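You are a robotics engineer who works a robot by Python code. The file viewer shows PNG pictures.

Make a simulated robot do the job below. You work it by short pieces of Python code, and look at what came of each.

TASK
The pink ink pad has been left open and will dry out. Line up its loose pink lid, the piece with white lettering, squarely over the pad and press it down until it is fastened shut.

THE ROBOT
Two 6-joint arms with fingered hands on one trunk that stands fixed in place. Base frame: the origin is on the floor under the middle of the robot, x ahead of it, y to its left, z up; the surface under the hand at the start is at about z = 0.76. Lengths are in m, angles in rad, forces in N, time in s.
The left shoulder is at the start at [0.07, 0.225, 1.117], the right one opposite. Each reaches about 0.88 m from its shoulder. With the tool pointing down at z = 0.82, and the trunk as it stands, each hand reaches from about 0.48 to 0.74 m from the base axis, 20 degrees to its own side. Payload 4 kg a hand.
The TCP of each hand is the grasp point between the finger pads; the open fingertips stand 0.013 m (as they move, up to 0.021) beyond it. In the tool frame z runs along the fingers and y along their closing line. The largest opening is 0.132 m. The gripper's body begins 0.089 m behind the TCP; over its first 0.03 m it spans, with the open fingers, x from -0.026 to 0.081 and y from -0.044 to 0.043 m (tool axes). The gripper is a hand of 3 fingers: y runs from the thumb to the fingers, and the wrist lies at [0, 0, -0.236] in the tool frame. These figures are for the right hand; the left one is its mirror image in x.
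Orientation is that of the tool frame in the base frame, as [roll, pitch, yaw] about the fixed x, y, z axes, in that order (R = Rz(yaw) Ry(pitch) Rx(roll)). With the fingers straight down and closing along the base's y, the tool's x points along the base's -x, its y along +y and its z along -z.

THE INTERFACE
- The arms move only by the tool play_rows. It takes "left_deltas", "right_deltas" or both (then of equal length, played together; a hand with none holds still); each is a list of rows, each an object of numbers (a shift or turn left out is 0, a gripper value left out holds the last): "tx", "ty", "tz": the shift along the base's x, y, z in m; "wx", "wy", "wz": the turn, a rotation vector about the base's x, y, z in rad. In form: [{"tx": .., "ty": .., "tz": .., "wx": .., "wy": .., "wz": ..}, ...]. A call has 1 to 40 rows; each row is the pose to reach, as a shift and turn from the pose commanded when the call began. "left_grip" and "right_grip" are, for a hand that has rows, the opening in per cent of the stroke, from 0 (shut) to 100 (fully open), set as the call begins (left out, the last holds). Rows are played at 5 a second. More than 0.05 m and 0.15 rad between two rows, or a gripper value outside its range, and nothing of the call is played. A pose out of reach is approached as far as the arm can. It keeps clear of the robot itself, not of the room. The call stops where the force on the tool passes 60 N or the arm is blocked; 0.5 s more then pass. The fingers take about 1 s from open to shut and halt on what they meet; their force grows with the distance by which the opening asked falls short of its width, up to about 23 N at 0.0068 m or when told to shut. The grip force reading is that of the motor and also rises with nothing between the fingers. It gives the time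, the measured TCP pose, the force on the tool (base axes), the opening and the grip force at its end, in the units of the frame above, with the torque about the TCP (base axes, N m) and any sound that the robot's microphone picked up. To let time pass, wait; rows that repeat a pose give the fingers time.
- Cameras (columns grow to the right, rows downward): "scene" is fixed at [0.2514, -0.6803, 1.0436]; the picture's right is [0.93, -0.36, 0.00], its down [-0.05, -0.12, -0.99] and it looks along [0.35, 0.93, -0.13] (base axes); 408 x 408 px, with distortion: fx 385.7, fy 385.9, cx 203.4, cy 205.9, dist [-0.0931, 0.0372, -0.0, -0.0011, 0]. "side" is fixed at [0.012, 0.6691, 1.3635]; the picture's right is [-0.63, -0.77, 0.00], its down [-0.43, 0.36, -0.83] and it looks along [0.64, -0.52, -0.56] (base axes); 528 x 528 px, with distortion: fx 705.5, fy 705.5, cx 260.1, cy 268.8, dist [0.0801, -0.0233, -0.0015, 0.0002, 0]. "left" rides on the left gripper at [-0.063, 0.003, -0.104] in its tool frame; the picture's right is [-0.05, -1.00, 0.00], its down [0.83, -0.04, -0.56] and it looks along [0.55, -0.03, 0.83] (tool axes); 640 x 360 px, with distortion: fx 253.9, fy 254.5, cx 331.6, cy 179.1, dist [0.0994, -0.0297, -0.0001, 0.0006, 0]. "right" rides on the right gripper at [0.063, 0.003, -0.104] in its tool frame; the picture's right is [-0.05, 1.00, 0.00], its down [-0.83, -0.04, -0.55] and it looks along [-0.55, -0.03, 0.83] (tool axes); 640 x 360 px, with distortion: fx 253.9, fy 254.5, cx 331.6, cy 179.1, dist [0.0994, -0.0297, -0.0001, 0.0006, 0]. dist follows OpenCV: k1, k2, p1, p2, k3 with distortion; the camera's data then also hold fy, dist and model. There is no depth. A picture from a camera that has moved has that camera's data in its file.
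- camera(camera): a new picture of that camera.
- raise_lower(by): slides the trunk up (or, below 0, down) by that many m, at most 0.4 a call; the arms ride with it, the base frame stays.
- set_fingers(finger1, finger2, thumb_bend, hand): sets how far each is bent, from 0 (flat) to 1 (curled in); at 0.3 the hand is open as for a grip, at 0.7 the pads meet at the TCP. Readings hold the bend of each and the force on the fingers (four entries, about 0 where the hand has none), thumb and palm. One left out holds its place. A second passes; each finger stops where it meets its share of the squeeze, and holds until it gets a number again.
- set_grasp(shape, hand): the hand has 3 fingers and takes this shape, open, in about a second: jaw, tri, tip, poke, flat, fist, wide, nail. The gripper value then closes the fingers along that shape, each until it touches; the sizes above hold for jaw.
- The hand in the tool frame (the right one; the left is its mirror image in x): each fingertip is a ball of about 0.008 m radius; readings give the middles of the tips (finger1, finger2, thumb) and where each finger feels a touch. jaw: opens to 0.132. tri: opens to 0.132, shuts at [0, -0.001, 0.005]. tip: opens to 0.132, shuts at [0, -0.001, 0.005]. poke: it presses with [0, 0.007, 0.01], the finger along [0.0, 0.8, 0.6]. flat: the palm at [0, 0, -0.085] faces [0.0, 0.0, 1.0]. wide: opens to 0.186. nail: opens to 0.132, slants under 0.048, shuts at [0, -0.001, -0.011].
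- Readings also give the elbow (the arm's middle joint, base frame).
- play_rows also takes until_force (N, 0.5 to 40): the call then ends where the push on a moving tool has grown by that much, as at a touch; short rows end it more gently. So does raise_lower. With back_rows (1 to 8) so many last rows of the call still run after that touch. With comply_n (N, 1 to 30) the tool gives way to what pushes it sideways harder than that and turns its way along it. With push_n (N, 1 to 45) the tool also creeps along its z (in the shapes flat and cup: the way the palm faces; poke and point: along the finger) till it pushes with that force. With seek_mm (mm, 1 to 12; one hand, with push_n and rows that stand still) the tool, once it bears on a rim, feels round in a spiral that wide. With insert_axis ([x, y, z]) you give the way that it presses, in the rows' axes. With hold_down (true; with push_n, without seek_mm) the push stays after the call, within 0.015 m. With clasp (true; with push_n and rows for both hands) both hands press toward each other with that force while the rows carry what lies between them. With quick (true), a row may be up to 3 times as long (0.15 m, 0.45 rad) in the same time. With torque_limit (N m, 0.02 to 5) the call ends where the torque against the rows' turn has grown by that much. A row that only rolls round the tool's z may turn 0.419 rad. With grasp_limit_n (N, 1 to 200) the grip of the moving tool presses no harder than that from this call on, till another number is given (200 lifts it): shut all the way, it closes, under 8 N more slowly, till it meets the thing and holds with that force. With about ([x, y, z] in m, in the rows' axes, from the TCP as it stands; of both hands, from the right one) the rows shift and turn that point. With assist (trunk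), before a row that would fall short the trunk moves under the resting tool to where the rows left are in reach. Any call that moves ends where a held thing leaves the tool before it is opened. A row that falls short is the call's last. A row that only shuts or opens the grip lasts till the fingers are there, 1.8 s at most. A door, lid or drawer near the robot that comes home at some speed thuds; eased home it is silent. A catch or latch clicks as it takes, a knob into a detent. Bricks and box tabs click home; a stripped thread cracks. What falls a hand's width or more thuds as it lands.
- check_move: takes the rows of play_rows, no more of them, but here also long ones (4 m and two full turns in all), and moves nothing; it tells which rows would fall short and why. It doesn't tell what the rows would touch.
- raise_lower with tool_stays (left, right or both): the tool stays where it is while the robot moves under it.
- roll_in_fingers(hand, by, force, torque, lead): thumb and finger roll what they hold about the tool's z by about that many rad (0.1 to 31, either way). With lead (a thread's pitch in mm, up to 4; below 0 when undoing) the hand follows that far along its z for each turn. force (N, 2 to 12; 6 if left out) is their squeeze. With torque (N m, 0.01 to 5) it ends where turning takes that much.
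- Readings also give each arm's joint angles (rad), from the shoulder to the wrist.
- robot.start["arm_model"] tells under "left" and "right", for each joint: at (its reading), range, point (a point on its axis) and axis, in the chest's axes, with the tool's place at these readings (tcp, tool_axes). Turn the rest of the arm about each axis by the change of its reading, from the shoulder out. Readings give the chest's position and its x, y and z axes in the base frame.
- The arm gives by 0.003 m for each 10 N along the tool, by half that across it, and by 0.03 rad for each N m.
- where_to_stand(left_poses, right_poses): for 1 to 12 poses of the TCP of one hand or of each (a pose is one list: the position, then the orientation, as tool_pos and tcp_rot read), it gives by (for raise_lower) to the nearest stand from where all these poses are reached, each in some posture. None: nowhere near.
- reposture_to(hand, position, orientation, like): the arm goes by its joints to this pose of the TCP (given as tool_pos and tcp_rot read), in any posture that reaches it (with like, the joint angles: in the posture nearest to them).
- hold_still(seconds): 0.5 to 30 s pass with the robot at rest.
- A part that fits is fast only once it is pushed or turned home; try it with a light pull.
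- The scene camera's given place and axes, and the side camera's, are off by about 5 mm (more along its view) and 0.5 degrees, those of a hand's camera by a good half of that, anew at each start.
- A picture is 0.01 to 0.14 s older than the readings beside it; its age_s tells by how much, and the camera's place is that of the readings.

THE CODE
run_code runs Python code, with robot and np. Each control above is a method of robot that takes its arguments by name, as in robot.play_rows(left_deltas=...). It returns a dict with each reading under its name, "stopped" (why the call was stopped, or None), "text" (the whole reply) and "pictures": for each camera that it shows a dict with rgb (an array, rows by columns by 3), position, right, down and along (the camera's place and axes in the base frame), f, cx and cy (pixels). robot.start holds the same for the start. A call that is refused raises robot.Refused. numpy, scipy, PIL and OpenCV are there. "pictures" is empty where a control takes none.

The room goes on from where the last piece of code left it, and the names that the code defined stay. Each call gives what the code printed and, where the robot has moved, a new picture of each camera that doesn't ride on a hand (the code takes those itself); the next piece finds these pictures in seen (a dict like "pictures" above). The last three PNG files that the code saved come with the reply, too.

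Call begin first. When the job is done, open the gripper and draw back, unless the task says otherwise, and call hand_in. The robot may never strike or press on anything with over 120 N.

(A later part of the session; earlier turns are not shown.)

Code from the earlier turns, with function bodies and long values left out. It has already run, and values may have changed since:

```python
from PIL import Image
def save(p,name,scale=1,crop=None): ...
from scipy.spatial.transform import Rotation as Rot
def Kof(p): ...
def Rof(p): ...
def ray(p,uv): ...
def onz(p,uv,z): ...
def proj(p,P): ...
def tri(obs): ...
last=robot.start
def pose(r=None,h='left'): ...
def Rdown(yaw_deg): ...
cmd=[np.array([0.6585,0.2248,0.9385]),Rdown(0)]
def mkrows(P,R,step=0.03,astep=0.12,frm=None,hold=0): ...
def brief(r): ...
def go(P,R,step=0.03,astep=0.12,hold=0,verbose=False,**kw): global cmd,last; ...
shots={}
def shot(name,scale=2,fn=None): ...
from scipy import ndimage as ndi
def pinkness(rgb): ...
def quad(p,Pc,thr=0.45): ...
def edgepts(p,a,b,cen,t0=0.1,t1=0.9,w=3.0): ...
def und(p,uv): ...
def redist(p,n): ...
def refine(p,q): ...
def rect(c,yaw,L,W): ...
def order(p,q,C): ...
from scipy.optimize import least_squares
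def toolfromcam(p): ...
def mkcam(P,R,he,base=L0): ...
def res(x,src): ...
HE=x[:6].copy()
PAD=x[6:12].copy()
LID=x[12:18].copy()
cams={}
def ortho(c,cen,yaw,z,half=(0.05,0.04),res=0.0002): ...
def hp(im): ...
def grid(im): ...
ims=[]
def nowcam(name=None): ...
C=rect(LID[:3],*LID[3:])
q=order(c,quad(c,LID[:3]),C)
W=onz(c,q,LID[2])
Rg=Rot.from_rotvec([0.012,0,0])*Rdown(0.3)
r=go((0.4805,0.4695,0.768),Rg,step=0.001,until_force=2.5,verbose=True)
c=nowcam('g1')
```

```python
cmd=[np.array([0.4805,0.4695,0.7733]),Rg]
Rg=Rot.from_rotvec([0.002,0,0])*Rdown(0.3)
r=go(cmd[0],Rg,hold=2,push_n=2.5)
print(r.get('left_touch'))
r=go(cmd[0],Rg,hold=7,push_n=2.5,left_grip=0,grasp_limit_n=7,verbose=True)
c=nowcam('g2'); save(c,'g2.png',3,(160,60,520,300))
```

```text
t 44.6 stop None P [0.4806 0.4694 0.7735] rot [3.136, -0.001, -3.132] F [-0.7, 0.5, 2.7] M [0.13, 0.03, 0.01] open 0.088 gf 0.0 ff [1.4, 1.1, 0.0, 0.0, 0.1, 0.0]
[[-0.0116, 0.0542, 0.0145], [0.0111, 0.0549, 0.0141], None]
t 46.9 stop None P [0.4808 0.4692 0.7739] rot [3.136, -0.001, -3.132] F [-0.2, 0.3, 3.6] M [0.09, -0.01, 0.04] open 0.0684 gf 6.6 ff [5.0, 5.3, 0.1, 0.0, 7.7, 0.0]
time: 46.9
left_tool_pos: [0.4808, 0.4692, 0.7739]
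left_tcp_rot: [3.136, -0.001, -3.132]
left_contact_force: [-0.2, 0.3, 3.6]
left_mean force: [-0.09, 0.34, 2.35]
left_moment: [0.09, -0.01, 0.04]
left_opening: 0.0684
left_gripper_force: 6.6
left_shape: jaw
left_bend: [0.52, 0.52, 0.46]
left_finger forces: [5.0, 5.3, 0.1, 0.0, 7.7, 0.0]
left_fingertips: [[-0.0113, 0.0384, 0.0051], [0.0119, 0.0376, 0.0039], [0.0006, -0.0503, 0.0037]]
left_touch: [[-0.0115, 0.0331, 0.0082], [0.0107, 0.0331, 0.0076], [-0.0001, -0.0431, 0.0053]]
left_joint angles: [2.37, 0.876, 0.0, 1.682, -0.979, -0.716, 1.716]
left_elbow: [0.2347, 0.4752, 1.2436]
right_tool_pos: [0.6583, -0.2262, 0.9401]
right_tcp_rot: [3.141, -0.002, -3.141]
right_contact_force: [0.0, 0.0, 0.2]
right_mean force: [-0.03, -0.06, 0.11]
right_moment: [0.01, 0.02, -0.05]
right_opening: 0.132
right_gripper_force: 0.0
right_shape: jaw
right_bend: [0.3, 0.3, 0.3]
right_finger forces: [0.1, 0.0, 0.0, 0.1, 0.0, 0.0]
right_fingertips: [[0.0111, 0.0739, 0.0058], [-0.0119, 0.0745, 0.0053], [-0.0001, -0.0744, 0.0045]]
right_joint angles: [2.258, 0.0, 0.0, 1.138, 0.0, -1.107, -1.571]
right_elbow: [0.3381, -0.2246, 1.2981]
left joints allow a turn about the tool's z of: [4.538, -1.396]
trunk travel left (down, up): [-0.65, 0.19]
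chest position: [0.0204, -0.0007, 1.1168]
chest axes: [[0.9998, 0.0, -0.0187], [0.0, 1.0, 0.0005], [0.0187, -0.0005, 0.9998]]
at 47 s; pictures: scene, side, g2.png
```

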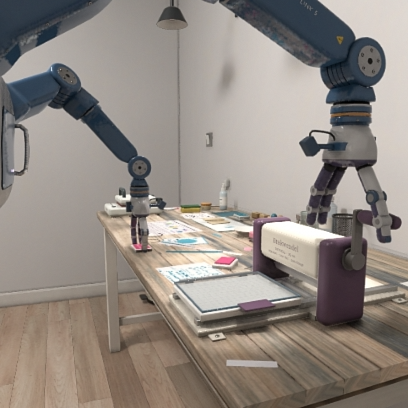

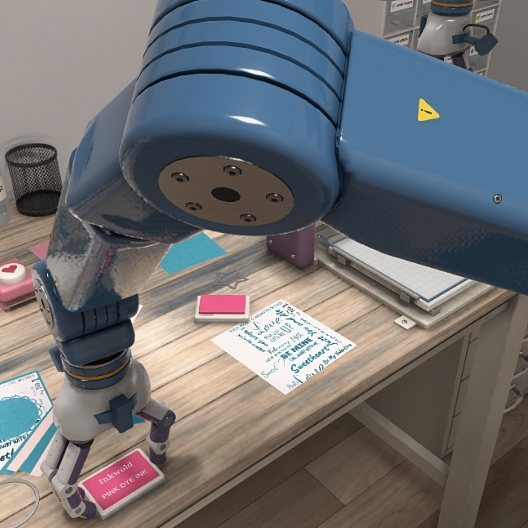

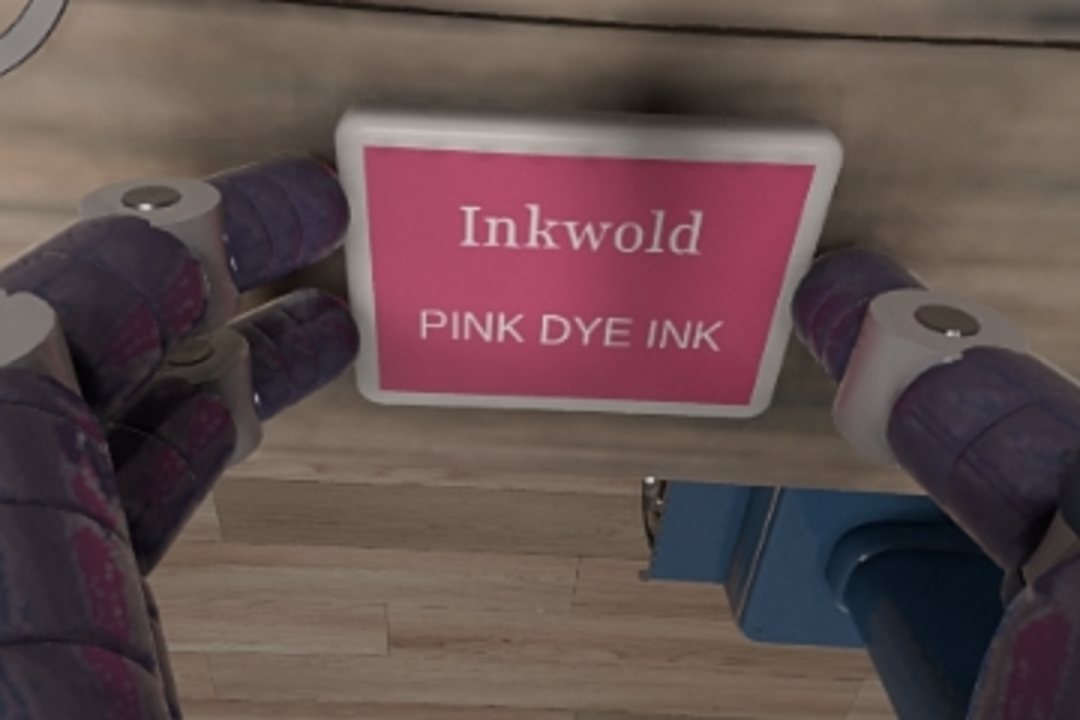

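```python
def rectfit(c,q,o0,LW,tilt=True):
    def f(x):
        C=Rot.from_euler('xyz',[x[4],x[5],x[3]]).apply(rect((0,0,0),0,*LW))+x[:3]
        return np.r_[(proj(c,C)-q).ravel(),(0 if tilt else 1e3)*x[4:6]]
    s=least_squares(f,np.r_[o0[:4],0,0],x_scale=0.001); return s.x,np.sqrt(np.mean(s.fun**2))
def lidintool(c,guess=None):
    P,R=c['tool']; g=P+R.apply([0,-0.005,0.005]) if guess is None else guess
    yv=R.apply([0,1,0]); yaw=np.arctan2(yv[1],yv[0])
    q=order(c,quad(c,g),rect(g,yaw,*LID[4:]))
    x,e=rectfit(c,q,np.r_[g,yaw],LID[4:])
    print('lid world',x[:3],'yaw,tiltx,tilty',np.degrees(x[3:]),'rms',round(e,2),'in tool',R.inv().apply(x[:3]-P),'rel yaw',np.degrees(x[3]-yaw))
    return x,q
lidintool(shots['g1']);lidintool(shots['g2'])
cmd=[np.array([0.4805,0.4695,0.7735]),Rg]
r=go((0.4805,0.4695,0.792),Rg,step=0.004,hold=2,verbose=False); print(r['left_fingertips'],r.get('left_touch'))
c=nowcam('g3'); save(c,'g3.png',3,(160,60,520,300)); lidintool(c)
```

```text
lid world [0.4798 0.4698 0.7691] yaw,tiltx,tilty [90.1052 -0.0684  0.0966] rms 0.02 in tool [-0.0004  0.0002  0.0048] rel yaw -0.09318517234573993
lid world [0.4816 0.4635 0.7687] yaw,tiltx,tilty [90.8382 -0.3549 -0.1435] rms 0.05 in tool [-0.0004 -0.0058  0.0052] rel yaw 0.3073104700867382
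t 48.3 stop None P [0.4798 0.4699 0.7914] rot [3.141, -0.001, -3.132] F [0.0, -0.1, -1.1] M [-0.02, 0.01, -0.03] open 0.0684 gf 6.8 ff [4.0, 4.1, 0.0, 0.0, 7.8, 0.0]
[[-0.0113, 0.0384, 0.0051], [0.0121, 0.0373, 0.0052], [0.0006, -0.0503, 0.0037]] [[-0.0115, 0.0326, 0.0046], [0.0101, 0.0314, 0.0048], [0.0001, -0.043, 0.0052]]
lid world [0.4799 0.464  0.7869] yaw,tiltx,tilty [90.8751 -0.313  -0.3585] rms 0.03 in tool [-0.0004 -0.0059  0.0052] rel yaw 0.3033602404660505
at 48 s; pictures: scene, side, g3.png
```

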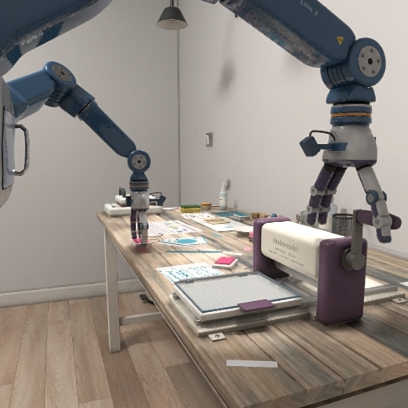

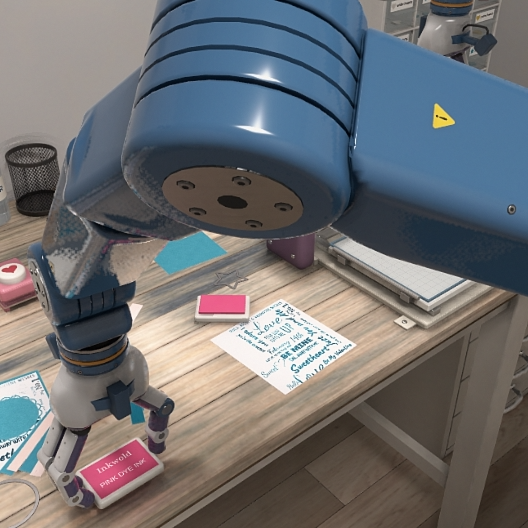

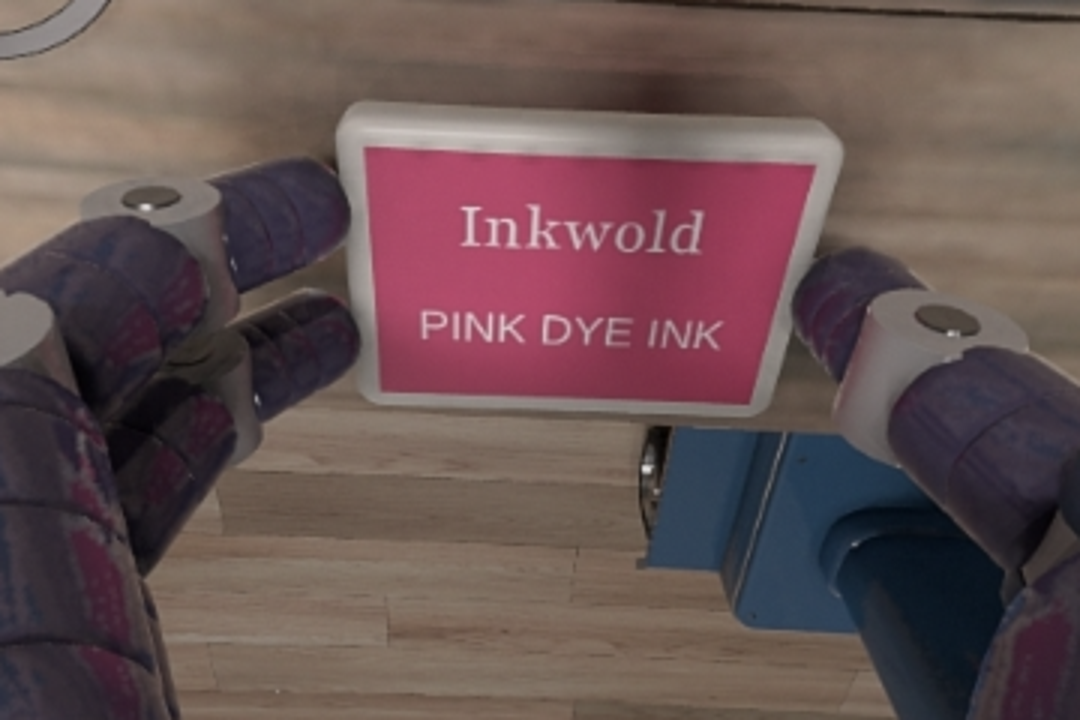

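```python
yawT=49.75-90-0.3
Rp=Rdown(yawT)
lid_t=np.array([-0.0004,-0.0059,0.0052])
padc=np.array([0.6492,0.206,0.7742])
def tcpfor(xy,z,R=Rp):
    o=R.apply(lid_t); return np.array([xy[0]-o[0],xy[1]-o[1],z])
camdir=Rp.apply([-1,0,0]); longdir=Rp.apply([0,1,0])
r=go((0.4805,0.4695,0.812),Rg,step=0.008)
r=go(tcpfor(padc-0.04*camdir,0.812),Rp,step=0.015,astep=0.06,hold=2)
c=nowcam('a0'); save(c,'a0.png',3,(160,0,520,260)); lidintool(c)
```

```text
t 49.3 stop None P [0.4799 0.4692 0.8117] rot [3.141, -0.001, -3.132] F [-0.5, 0.5, 1.2] M [0.02, -0.04, -0.02] open 0.0684 gf 7.0 ff [4.0, 4.0, 0.0, 0.0, 7.8, 0.0]
t 53.6 stop None P [0.6207 0.2361 0.8103] rot [-3.138, 0.0, 2.434] F [-0.1, 0.1, -1.1] M [-0.01, -0.03, 0.02] open 0.0683 gf 6.9 ff [3.6, 3.6, 0.0, 0.0, 6.7, 0.0]
lid world [0.6175 0.2323 0.8054] yaw,tiltx,tilty [49.7305 -0.3659 -0.7935] rms 0.05 in tool [-0.0003 -0.006   0.0055] rel yaw 0.27798732161622636
at 54 s; pictures: scene, side, a0.png
```

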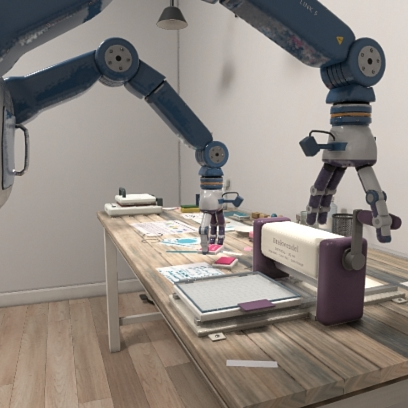

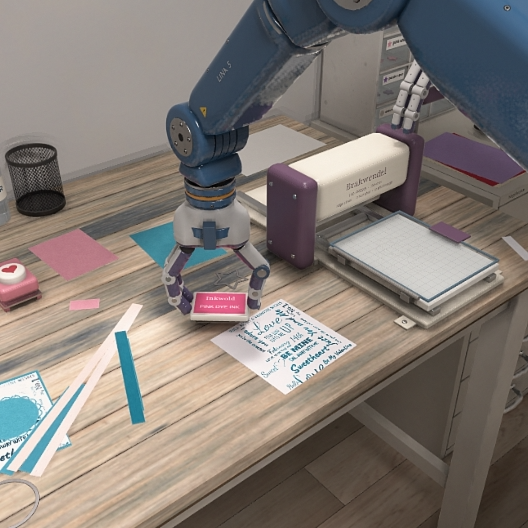

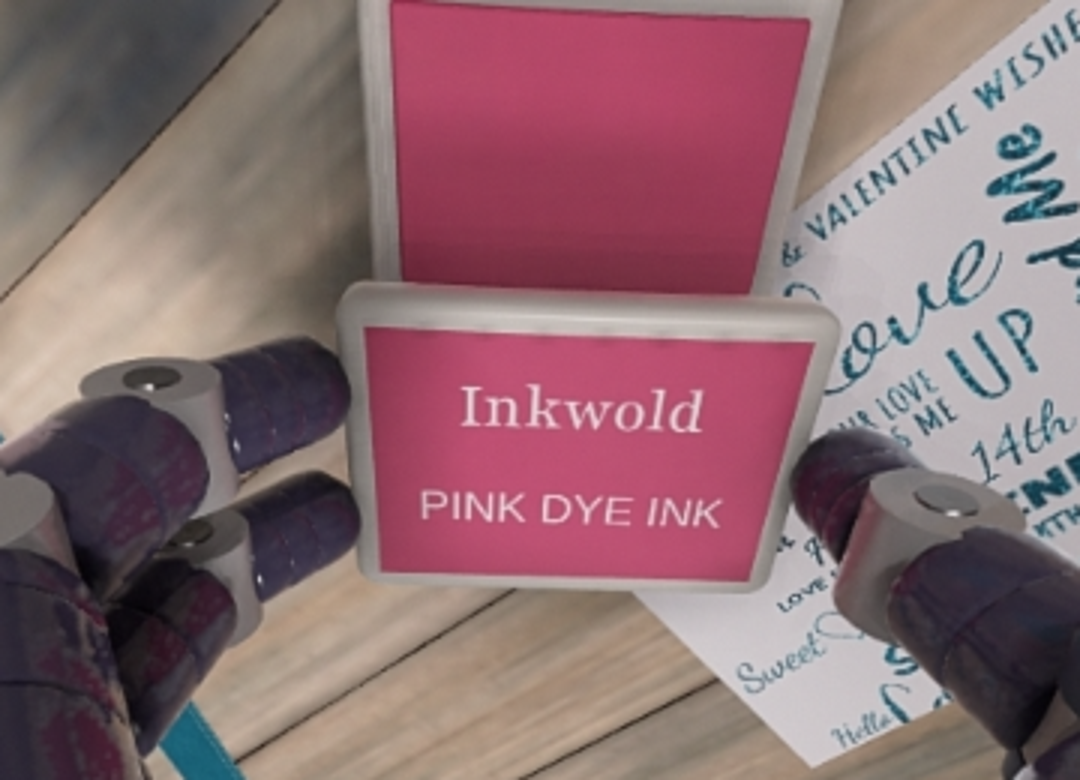

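```python
def padfit(c,guess,edges,z=None,w=3.0):
    # edges: list of (i,j,t0,t1) on rect corner indices
    x=np.array(guess,float)
    for it in range(3):
        C=rect(x[:3],x[3],*PAD[4:]); q=proj(c,C); E=[]
        for i,j,t0,t1 in edges:
            a,b=proj(c,[C[i]+(C[j]-C[i])*t0,C[i]+(C[j]-C[i])*t1])
            E.append((i,j,edgepts(c,a,b,q.mean(0),0,1,w=w)))
        def f(y):
            C=rect(y[:3],y[3],*PAD[4:]); o=[]
            for i,j,e in E:
                W=onz(c,e,y[2]); d=C[j]-C[i]; d/=np.linalg.norm(d)
                o.append(np.cross(d,W-C[i])[:,2]*1000)
            if z is not None: o.append([(y[2]-z)*1e5])
            return np.concatenate(o)
        s=least_squares(f,x,x_scale=0.001,loss='soft_l1',f_scale=0.2); x=s.x
    print('pad',x[:3],'yaw',np.degrees(x[3]),'rms mm',np.sqrt(np.mean(s.fun**2)).round(3))
    return x
def offs(xl,xp):
    d=xl[:3]-xp[:3]; print('  lid-pad mm: along long',(d@longdir*1000).round(2),'toward cam',(d@camdir*1000).round(2),'z',(d[2]*1000).round(2),'yaw',np.degrees(xl[3]-xp[3]).round(2))
print(proj(c,rect(padc,np.radians(49.75),*PAD[4:])))
xl,_=lidintool(c)
xp=padfit(c,np.r_[padc,np.radians(49.75)],[(0,3,0.15,0.8),(1,2,0.15,0.8)]+[(2,3,0.1,0.6)]); offs(xl,xp)
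r=go(tcpfor(padc-0.025*camdir,0.80),Rp,step=0.006,hold=2)
c=nowcam('a1'); save(c,'a1.png',3,(160,0,520,260)); xl,_=lidintool(c)
xp=padfit(c,np.r_[padc,np.radians(49.75)],[(0,3,0.5,0.95),(1,2,0.5,0.95),(2,3,0.1,0.9)]); offs(xl,xp)
xp=padfit(c,np.r_[padc,np.radians(49.75)],[(0,3,0.5,0.95),(1,2,0.5,0.95),(2,3,0.1,0.9)],z=0.7742); offs(xl,xp)
```

```text
[[291.7129  90.843 ]
 [408.8639  95.7081]
 [430.2707   0.9967]
 [287.0158  -6.1761]]
lid world [0.6175 0.2323 0.8054] yaw,tiltx,tilty [49.7305 -0.3659 -0.7935] rms 0.05 in tool [-0.0003 -0.006   0.0055] rel yaw 0.27798732161622636
code6:35: RuntimeWarning: invalid value encountered in scalar divide
  ww=np.clip(g-0.5*g[i],0,None); out.append(c+n*(ww@s/ww.sum()))
Traceback (most recent call last):
  File "code15", line 24, in <module>
    xp=padfit(c,np.r_[padc,np.radians(49.75)],[(0,3,0.15,0.8),(1,2,0.15,0.8)]+[(2,3,0.1,0.6)]); offs(xl,xp)
  File "code15", line 17, in padfit
    s=least_squares(f,x,x_scale=0.001,loss='soft_l1',f_scale=0.2); x=s.x
ValueError: Residuals are not finite in the initial point.
at 54 s; pictures: none, as the robot has not moved
```

```python
r=go(tcpfor(padc-0.025*camdir,0.80),Rp,step=0.006,hold=2)
c=nowcam('a1'); save(c,'a1.png',3,(160,0,520,260)); xl,_=lidintool(c)
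print(proj(c,rect(padc,np.radians(49.75),*PAD[4:])))
```

```text
t 54.9 stop None P [0.6343 0.2273 0.7977] rot [-3.14, -0.001, 2.434] F [0.4, 0.5, -0.7] M [0.01, 0.01, -0.01] open 0.0683 gf 6.9 ff [3.6, 3.6, 0.0, 0.0, 6.8, 0.2]
lid world [0.6297 0.2231 0.7934] yaw,tiltx,tilty [49.7699 -0.2857 -0.8622] rms 0.05 in tool [-0.0003 -0.0059  0.0056] rel yaw 0.30301619300298394
[[291.9806 126.6949]
 [409.7295 131.3003]
 [430.9774  44.6303]
 [287.5839  38.1768]]
at 55 s; pictures: scene, side, a1.png
```

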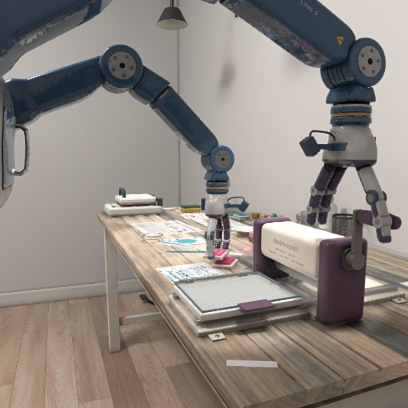

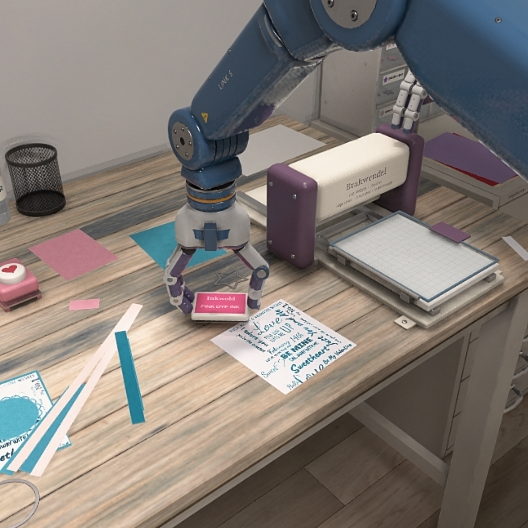

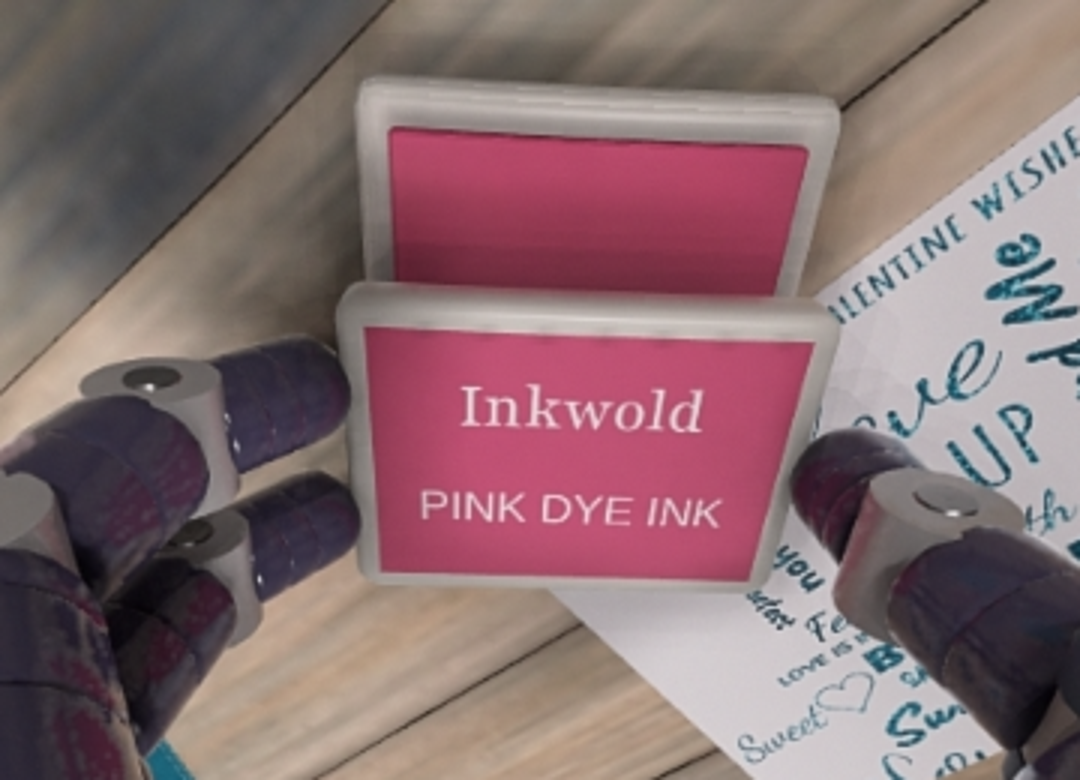

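```python
g=np.r_[padc-0.002*camdir+[0,0,-0.002],np.radians(49.75)]
print(proj(c,rect(g[:3],g[3],*PAD[4:])))
ED=[(0,3,0.55,0.95),(1,2,0.55,0.95),(2,3,0.1,0.9)]
xp=padfit(c,g,ED); offs(xl,xp)
xp2=padfit(c,g,ED,z=0.7742); offs(xl,xp2)
print(c['tool'][0],cmd[0], np.degrees((c['tool'][1]*Rp.inv()).as_rotvec()))
# the same edges in the earlier view from this side
c4=cams['pad4']; padfit(c4,PAD[:4],ED)
padfit(cams['pad5'],PAD[:4],ED)
```

```text
[[292.5733 128.8093]
 [407.9373 133.3125]
 [428.2357  49.2598]
 [288.4352  43.0013]]
pad [0.6481 0.2067 0.7734] yaw 49.711035868910706 rms mm 0.037
  lid-pad mm: along long 0.47 toward cam -24.64 z 20.0 yaw 0.06
pad [0.6482 0.2067 0.7742] yaw 49.70723653061986 rms mm 0.126
  lid-pad mm: along long 0.38 toward cam -24.72 z 19.21 yaw 0.06
[0.6333 0.2278 0.799 ] [0.6337 0.227  0.8   ] [-0.0377  0.1061  0.0169]
pad [0.6494 0.206  0.7736] yaw 49.65686024248488 rms mm 0.05
pad [0.6495 0.206  0.7737] yaw 49.73977272488746 rms mm 0.067
at 55 s; pictures: none, as the robot has not moved
```

```python
locx=longdir; locy=np.cross([0,0,1],locx)
dR=Rot.from_rotvec(np.radians(0.75)*locy+np.radians(0.25)*locx)
Rq=dR*Rp
lidnow=cmd[0]+Rp.apply([-0.0003,-0.0059,0.0056])
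lid_t=np.array([-0.0003,-0.0059,0.0056])
target=lidnow-0.00045*longdir+0.02465*camdir
print(target)
r=go(tcpfor(target-0.010*camdir,0.796,Rq),Rq,step=0.005,hold=2)
c=nowcam('a2'); save(c,'a2.png',3,(160,0,520,260)); xl,_=lidintool(c)
g=np.r_[xl[:2]+0.01*camdir[:2],xl[2]-0.016,xl[3]]
print(proj(c,rect(g[:3],g[3],*PAD[4:])))
try:
    xp=padfit(c,g,[(0,3,0.8,0.96),(1,2,0.8,0.96),(2,3,0.1,0.9)]); offs(xl,xp)
except Exception as e: print(e)
```

```text
[0.6486 0.206  0.7944]
t 56.2 stop None P [0.6432 0.218  0.7945] rot [-3.128, -0.002, 2.434] F [0.3, -0.6, -1.0] M [0.0, -0.03, 0.0] open 0.0683 gf 7.2 ff [3.7, 3.6, 0.1, 0.0, 6.7, 0.0]
lid world [0.6394 0.2135 0.7891] yaw,tiltx,tilty [49.7752 -0.2554 -0.2751] rms 0.05 in tool [-0.0003 -0.006   0.0056] rel yaw 0.27541203230089534
[[291.437  156.2562]
 [403.7501 159.8264]
 [422.0463  84.5568]
 [287.4417  79.2282]]
pad [0.648  0.207  0.7733] yaw 49.62164607649516 rms mm 0.131
  lid-pad mm: along long -0.61 toward cam -10.85 z 15.85 yaw 0.15
at 56 s; pictures: scene, side, a2.png
```

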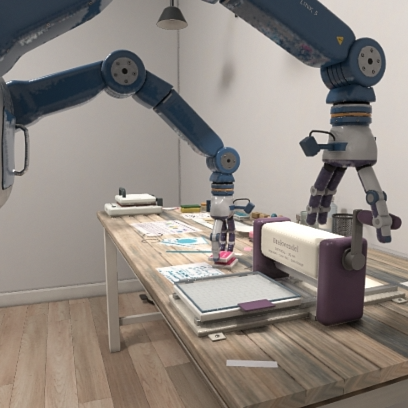

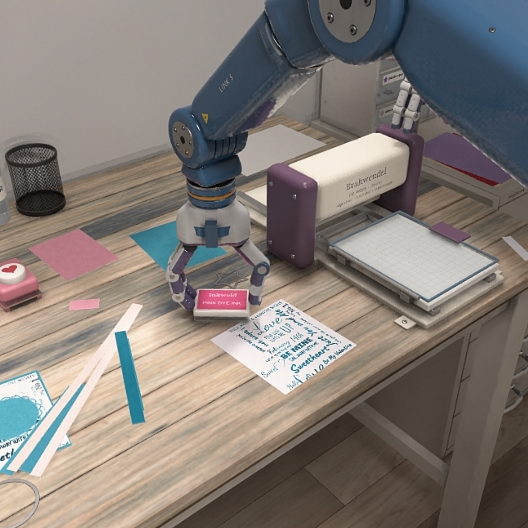

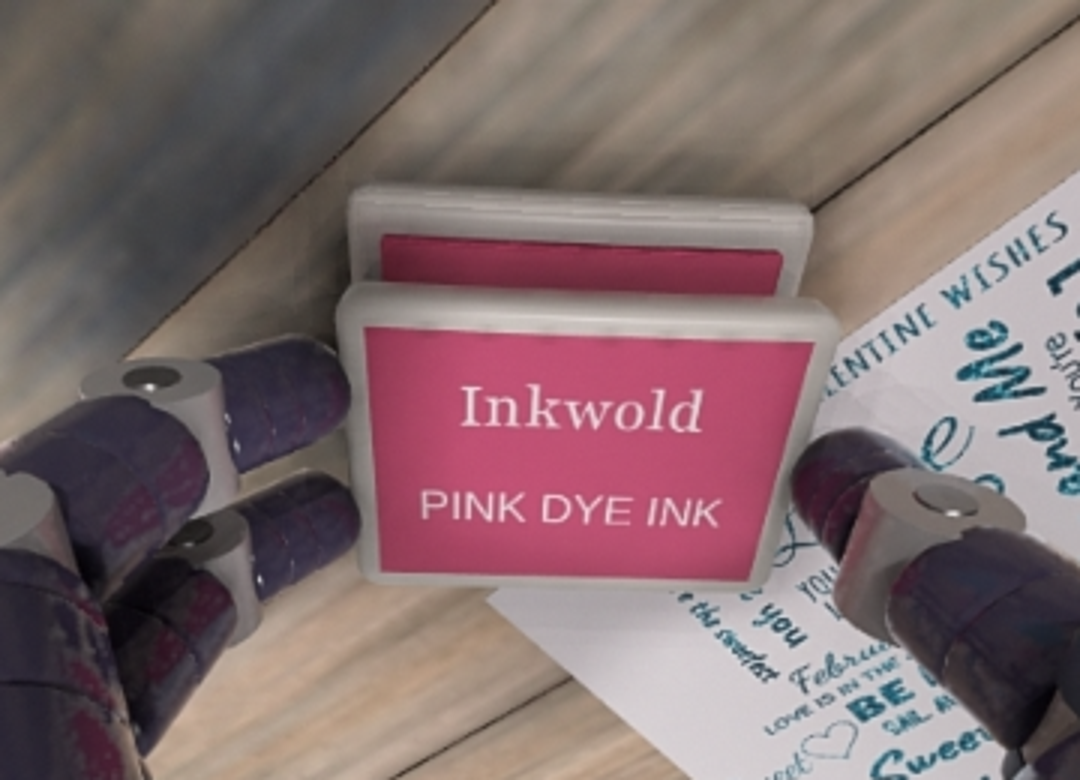

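```python
ref=shots['a2']; refpad=xp.copy(); zt=refpad[2]-0.0131
def gray(c,s1=0.7,s2=5):
    g=np.log(np.asarray(c['rgb'],float).mean(-1)+5); return ndi.gaussian_filter(g,s1)-ndi.gaussian_filter(g,s2)
mask=np.zeros((360,640),bool); mask[4:50,120:560]=1; mask[4:95,120:255]=1; mask[4:125,450:560]=1; mask[215:290,290:420]=1
vv,uu=np.nonzero(mask); sel=np.arange(0,len(uu),2); uv0=np.c_[uu,vv][sel]
Pw=onz(ref,uv0,zt); G0=gray(ref)[uv0[:,1],uv0[:,0]]
def shifted(c,d):
    P,R=c['tool']; P=P+d[:3]; R=Rot.from_rotvec(d[3:])*R
    q=mkcam(P,R,HE); q['rgb']=c['rgb']; q['tool']=(P,R); return q
def track(c):
    d=np.zeros(6)
    for s1,s2 in [(2.5,10),(1.2,7),(0.7,5)]:
        G=gray(c,s1,s2); g0=gray(ref,s1,s2)[uv0[:,1],uv0[:,0]]
        uv=proj(shifted(c,d),Pw); ok=(uv[:,1]>3)&mask[np.clip(uv[:,1].astype(int),0,359),np.clip(uv[:,0].astype(int),0,639)]
        def f(d):
            uv=proj(shifted(c,d),Pw[ok]); return np.r_[ndi.map_coordinates(G,[uv[:,1],uv[:,0]],order=1)-g0[ok],d[3:]*3]
        s=least_squares(f,d,x_scale=[1e-3]*3+[5e-3]*3,loss='soft_l1',f_scale=0.02,diff_step=None); d=s.x
    print('track corr',d,'rms',np.sqrt(np.mean(s.fun**2)).round(4),'sig',g0.std().round(4))
    return shifted(c,d)
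P=cmd[0]+0.0106*camdir+0.0005*longdir+[0,0,-0.003]
r=go(P,Rq,step=0.004,hold=3)
c=nowcam('a3'); save(c,'a3.png',4,(220,30,480,220)); ct=track(c); xl,_=lidintool(ct); offs(xl,refpad)
s=robot.camera(camera='side')['pictures']['side']; save(s,'s.png',9,(170,270,280,340))
```

```text
t 57.5 stop None P [0.6527 0.2115 0.7925] rot [-3.128, -0.002, 2.434] F [-0.1, 0.5, -0.9] M [0.02, -0.01, 0.02] open 0.0683 gf 7.7 ff [3.6, 3.6, 0.0, 0.0, 6.7, 0.1]
track corr [-0.0008  0.001   0.0001  0.0007 -0.0005 -0.0002] rms 0.0154 sig 0.0868
lid world [0.6482 0.2076 0.7874] yaw,tiltx,tilty [49.7575 -0.2373 -0.4428] rms 0.05 in tool [-0.0003 -0.006   0.0056] rel yaw 0.2528476711529915
  lid-pad mm: along long 0.57 toward cam -0.26 z 14.12 yaw 0.14
at 58 s; pictures: scene, side, a3.png, s.png
```

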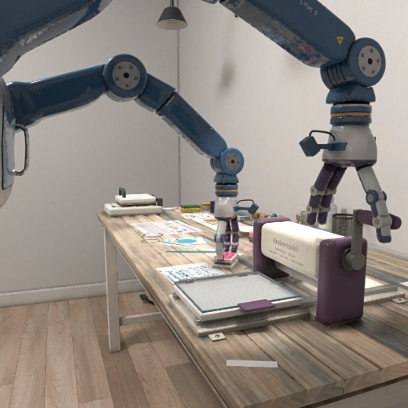

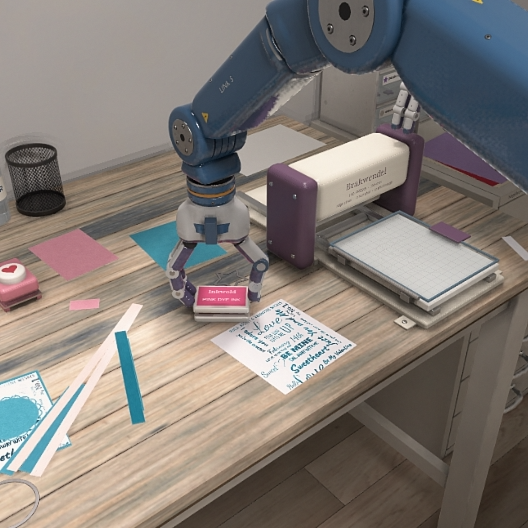

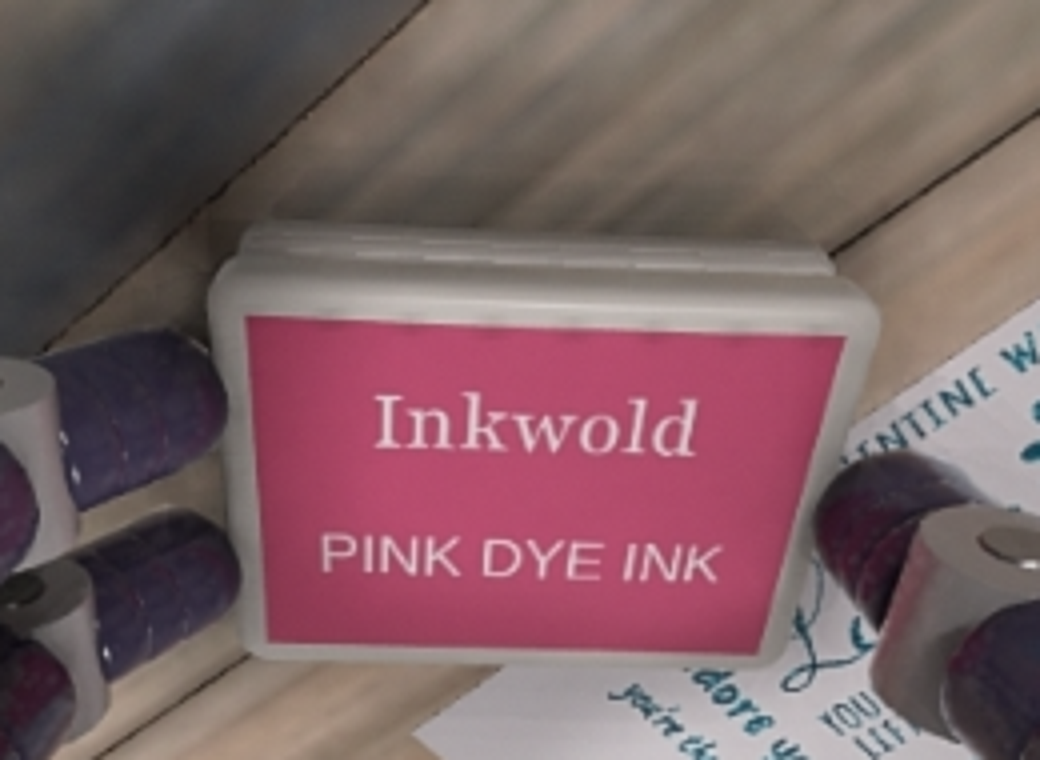

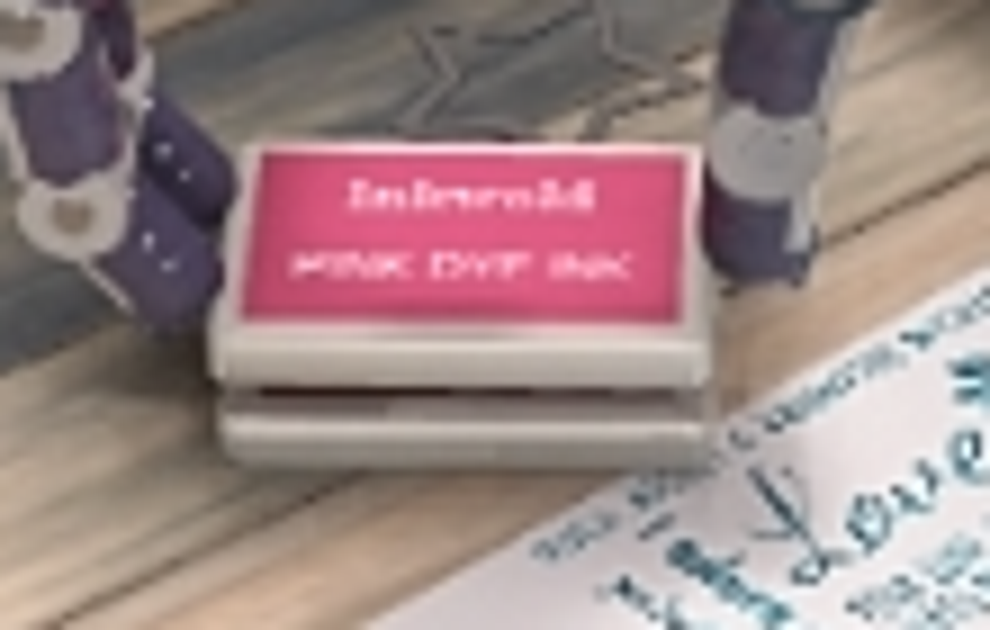

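```python
P=cmd[0]+0.0002*camdir-0.0004*longdir+[0,0,-0.004]
r=go(P,Rq,step=0.002,hold=2)
c=nowcam('a4'); ct=track(c); xl,_=lidintool(ct); offs(xl,refpad)
d=xl[:3]-refpad[:3]; d[2]=0
if np.linalg.norm(d)<0.0008:
    P0=cmd[0].copy()
    r=go(P0+[0,0,-0.012],Rq,step=0.0008,until_force=2.5,verbose=True)
    c=nowcam('a5'); save(c,'a5.png',4,(220,30,480,220)); ct=track(c); xl,_=lidintool(ct); offs(xl,refpad)
    s=robot.camera(camera='side')['pictures']['side']; save(s,'s.png',9,(170,270,280,340))
```

```text
t 58.6 stop None P [0.6514 0.2097 0.7923] rot [-3.134, 0.0, 2.434] F [-0.8, -0.8, 6.6] M [0.1, -0.09, 0.01] open 0.0547 gf 7.0 ff [4.5, 4.6, 0.0, 0.0, 5.4, 0.1]
track corr [-0.0003  0.0009 -0.0006  0.005  -0.0005 -0.002 ] rms 0.0166 sig 0.0868
code6:46: RuntimeWarning: invalid value encountered in divide
  c=np.array([np.cross(ls[i-1],ls[i]) for i in range(4)]); q=redist(p,c[:,:2]/c[:,2:])
Traceback (most recent call last):
  File "code13", line 10, in lidintool
    q=order(c,quad(c,g),rect(g,yaw,*LID[4:]))
              ~~~~^^^^^
  File "code6", line 24, in quad
    return refine(p,q)
  File "code6", line 43, in refine
    e=und(p,edgepts(p,q[i],q[(i+1)%4],q.mean(0)))
            ~~~~~~~^^^^^^^^^^^^^^^^^^^^^^^^^^^^^
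  File "code6", line 31, in edgepts
    for t in np.linspace(t0,t1,max(8,int(np.linalg.norm(b-a)*(t1-t0)))):
                                     ~~~^^^^^^^^^^^^^^^^^^^^^^^^^^^^^
ValueError: cannot convert float NaN to integer
at 59 s; pictures: scene, side
```

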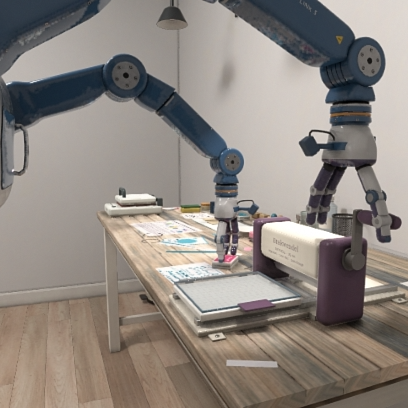

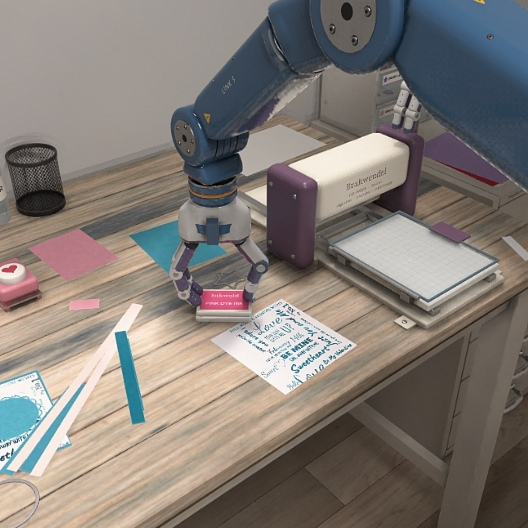

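```python
print(last['text'])
save(c,'a4.png',4,(220,30,480,220))
s=robot.camera(camera='side')['pictures']['side']; save(s,'s.png',9,(170,270,280,340))
s=robot.camera(camera='scene')['pictures']['scene']; save(s,'sc.png',14,(195,230,265,280))
```

```text
time: 58.6
left_tool_pos: [0.6514, 0.2097, 0.7923]
left_tcp_rot: [-3.134, 0.0, 2.434]
left_contact_force: [-0.8, -0.8, 6.6]
left_mean force: [-0.72, -1.03, 6.42]
left_moment: [0.1, -0.09, 0.01]
left_opening: 0.0547
left_gripper_force: 7.0
left_shape: jaw
left_bend: [0.57, 0.57, 0.5]
left_finger forces: [4.5, 4.6, 0.0, 0.0, 5.4, 0.1]
left_fingertips: [[-0.0118, 0.0298, 0.0047], [0.0125, 0.0299, 0.0043], [0.0002, -0.0409, 0.0045]]
left_touch: [[-0.011, 0.0287, 0.012], [0.0108, 0.0281, 0.012], [-0.0002, -0.0448, 0.0134]]
left_joint angles: [2.007, -0.028, 0.0, 1.152, 0.026, -0.841, 0.873]
left_elbow: [0.3765, 0.2145, 1.2259]
right_tool_pos: [0.6579, -0.2249, 0.9397]
right_tcp_rot: [3.141, -0.002, -3.141]
right_contact_force: [0.5, -0.3, -0.3]
right_mean force: [0.24, -0.09, -0.07]
right_moment: [0.02, -0.03, -0.01]
right_opening: 0.132
right_gripper_force: 0.0
right_shape: jaw
right_bend: [0.3, 0.3, 0.3]
right_finger forces: [0.1, 0.0, 0.1, 0.0, 0.0, 0.0]
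right_fingertips: [[0.0111, 0.0739, 0.0058], [-0.0119, 0.0745, 0.0053], [-0.0001, -0.0744, 0.0045]]
right_joint angles: [2.258, 0.0, 0.0, 1.138, 0.0, -1.105, -1.571]
right_elbow: [0.3381, -0.2246, 1.2981]
left joints allow a turn about the tool's z of: [3.84, -2.094]
trunk travel left (down, up): [-0.65, 0.19]
chest position: [0.0207, 0.0002, 1.1166]
chest axes: [[0.9998, 0.0, -0.0183], [0.0, 1.0, 0.0004], [0.0183, -0.0004, 0.9998]]
at 59 s; pictures: a4.png, s.png, sc.png
```

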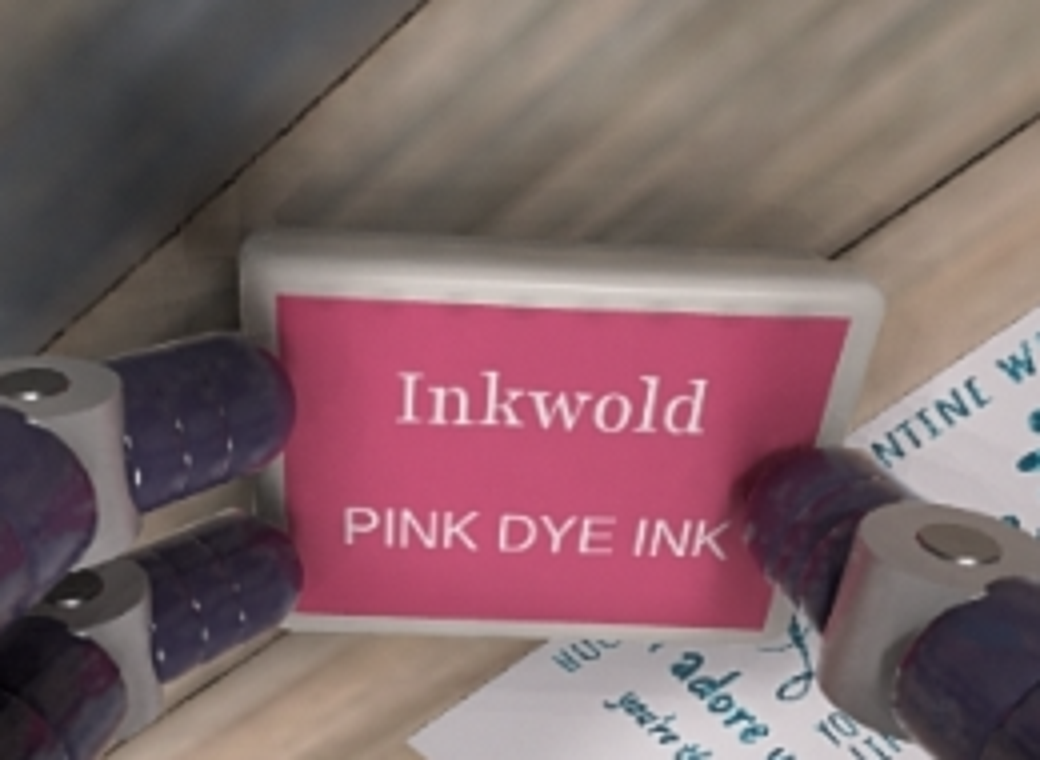

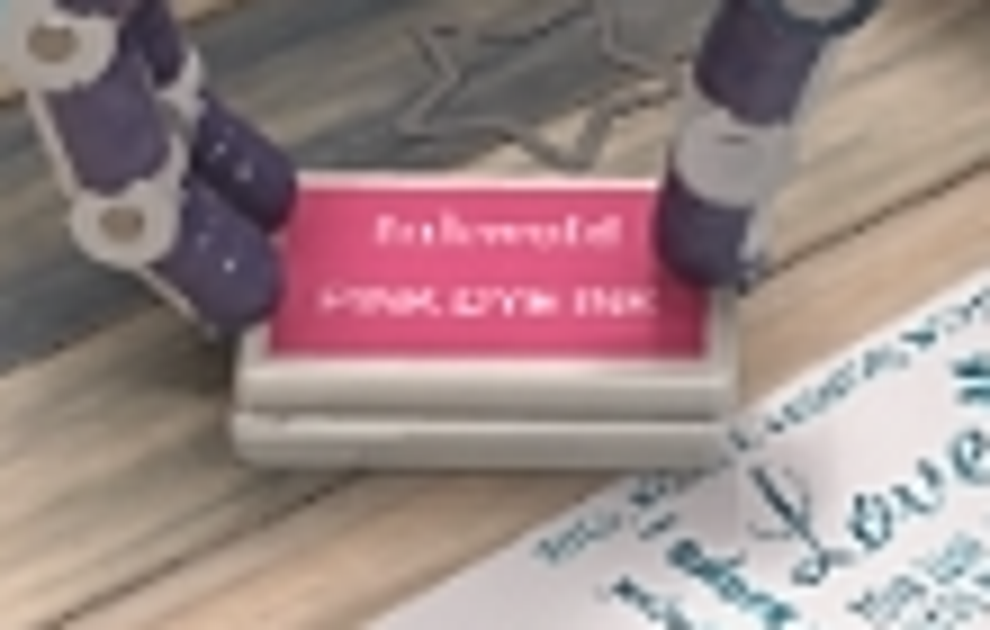

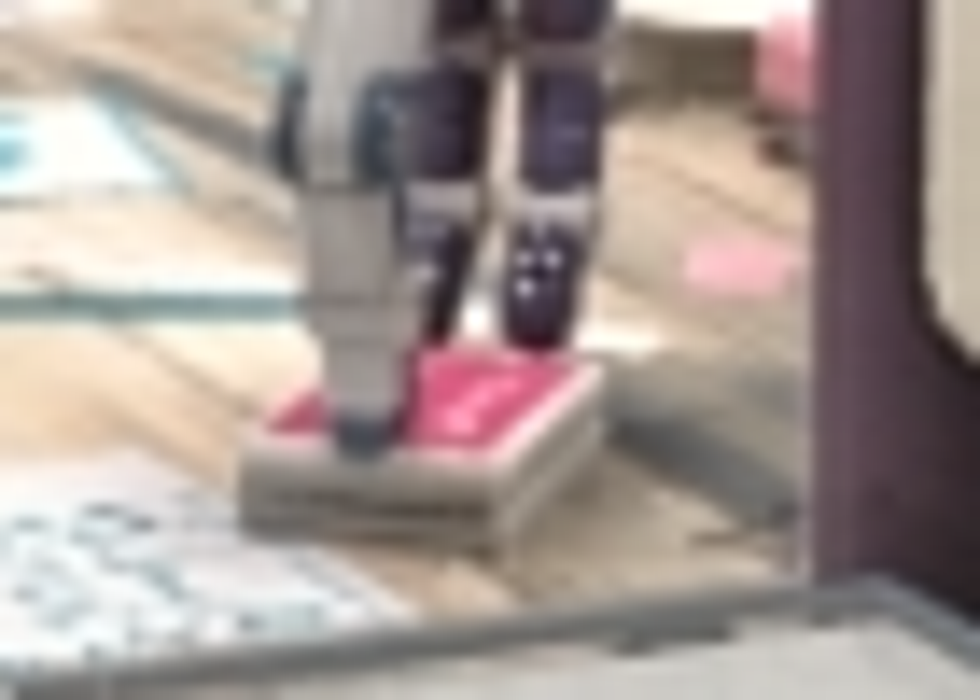

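```python
r=go(cmd[0]+[0,0,0.02],Rq,step=0.005,left_grip=44)
r=go(cmd[0],Rp,hold=4,left_grip=100)
c=nowcam('b0'); save(c,'b0.png',5,(250,50,450,210)); ct=track(c)
def lidfit(c,g=None):
    g=refpad[:3]+[0,0,0.005] if g is None else g
    q=order(c,quad(c,g),rect(g,refpad[3],*LID[4:])); x,e=rectfit(c,q,np.r_[g,refpad[3]],LID[4:])
    print('lid world',x[:3],'yaw,tiltx,tilty',np.degrees(x[3:]),'rms',round(e,2)); return x
xl=lidfit(ct); offs(xl,refpad)
s=robot.camera(camera='side')['pictures']['side']; save(s,'s.png',10,(180,280,270,340)); side_b0=s
s=robot.camera(camera='scene')['pictures']['scene']; save(s,'sc.png',14,(195,230,265,280)); scene_b0=s
```

```text
t 60.1 stop None P [0.6522 0.2103 0.8096] rot [-3.129, -0.001, 2.435] F [0.3, -0.2, 0.4] M [0.01, -0.01, -0.02] open 0.0588 gf 0.0 ff [0.0, 0.0, 0.0, 0.1, 0.0, 0.1]
t 61.4 stop None P [0.6526 0.2103 0.8093] rot [-3.139, 0.002, 2.436] F [0.7, -0.2, -0.7] M [0.0, 0.03, 0.02] open 0.131 gf 0.0 ff [0.1, 0.0, 0.0, 0.1, 0.0, 0.0]
track corr [-0.0011  0.0005 -0.001   0.0021 -0.0005 -0.0011] rms 0.0208 sig 0.0868
lid world [0.6486 0.2067 0.7803] yaw,tiltx,tilty [49.4022 -0.1512 -0.0196] rms 0.02
  lid-pad mm: along long 0.16 toward cam 0.63 z 7.06 yaw -0.22
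at 61 s; pictures: scene, side, b0.png, s.png, sc.png
```

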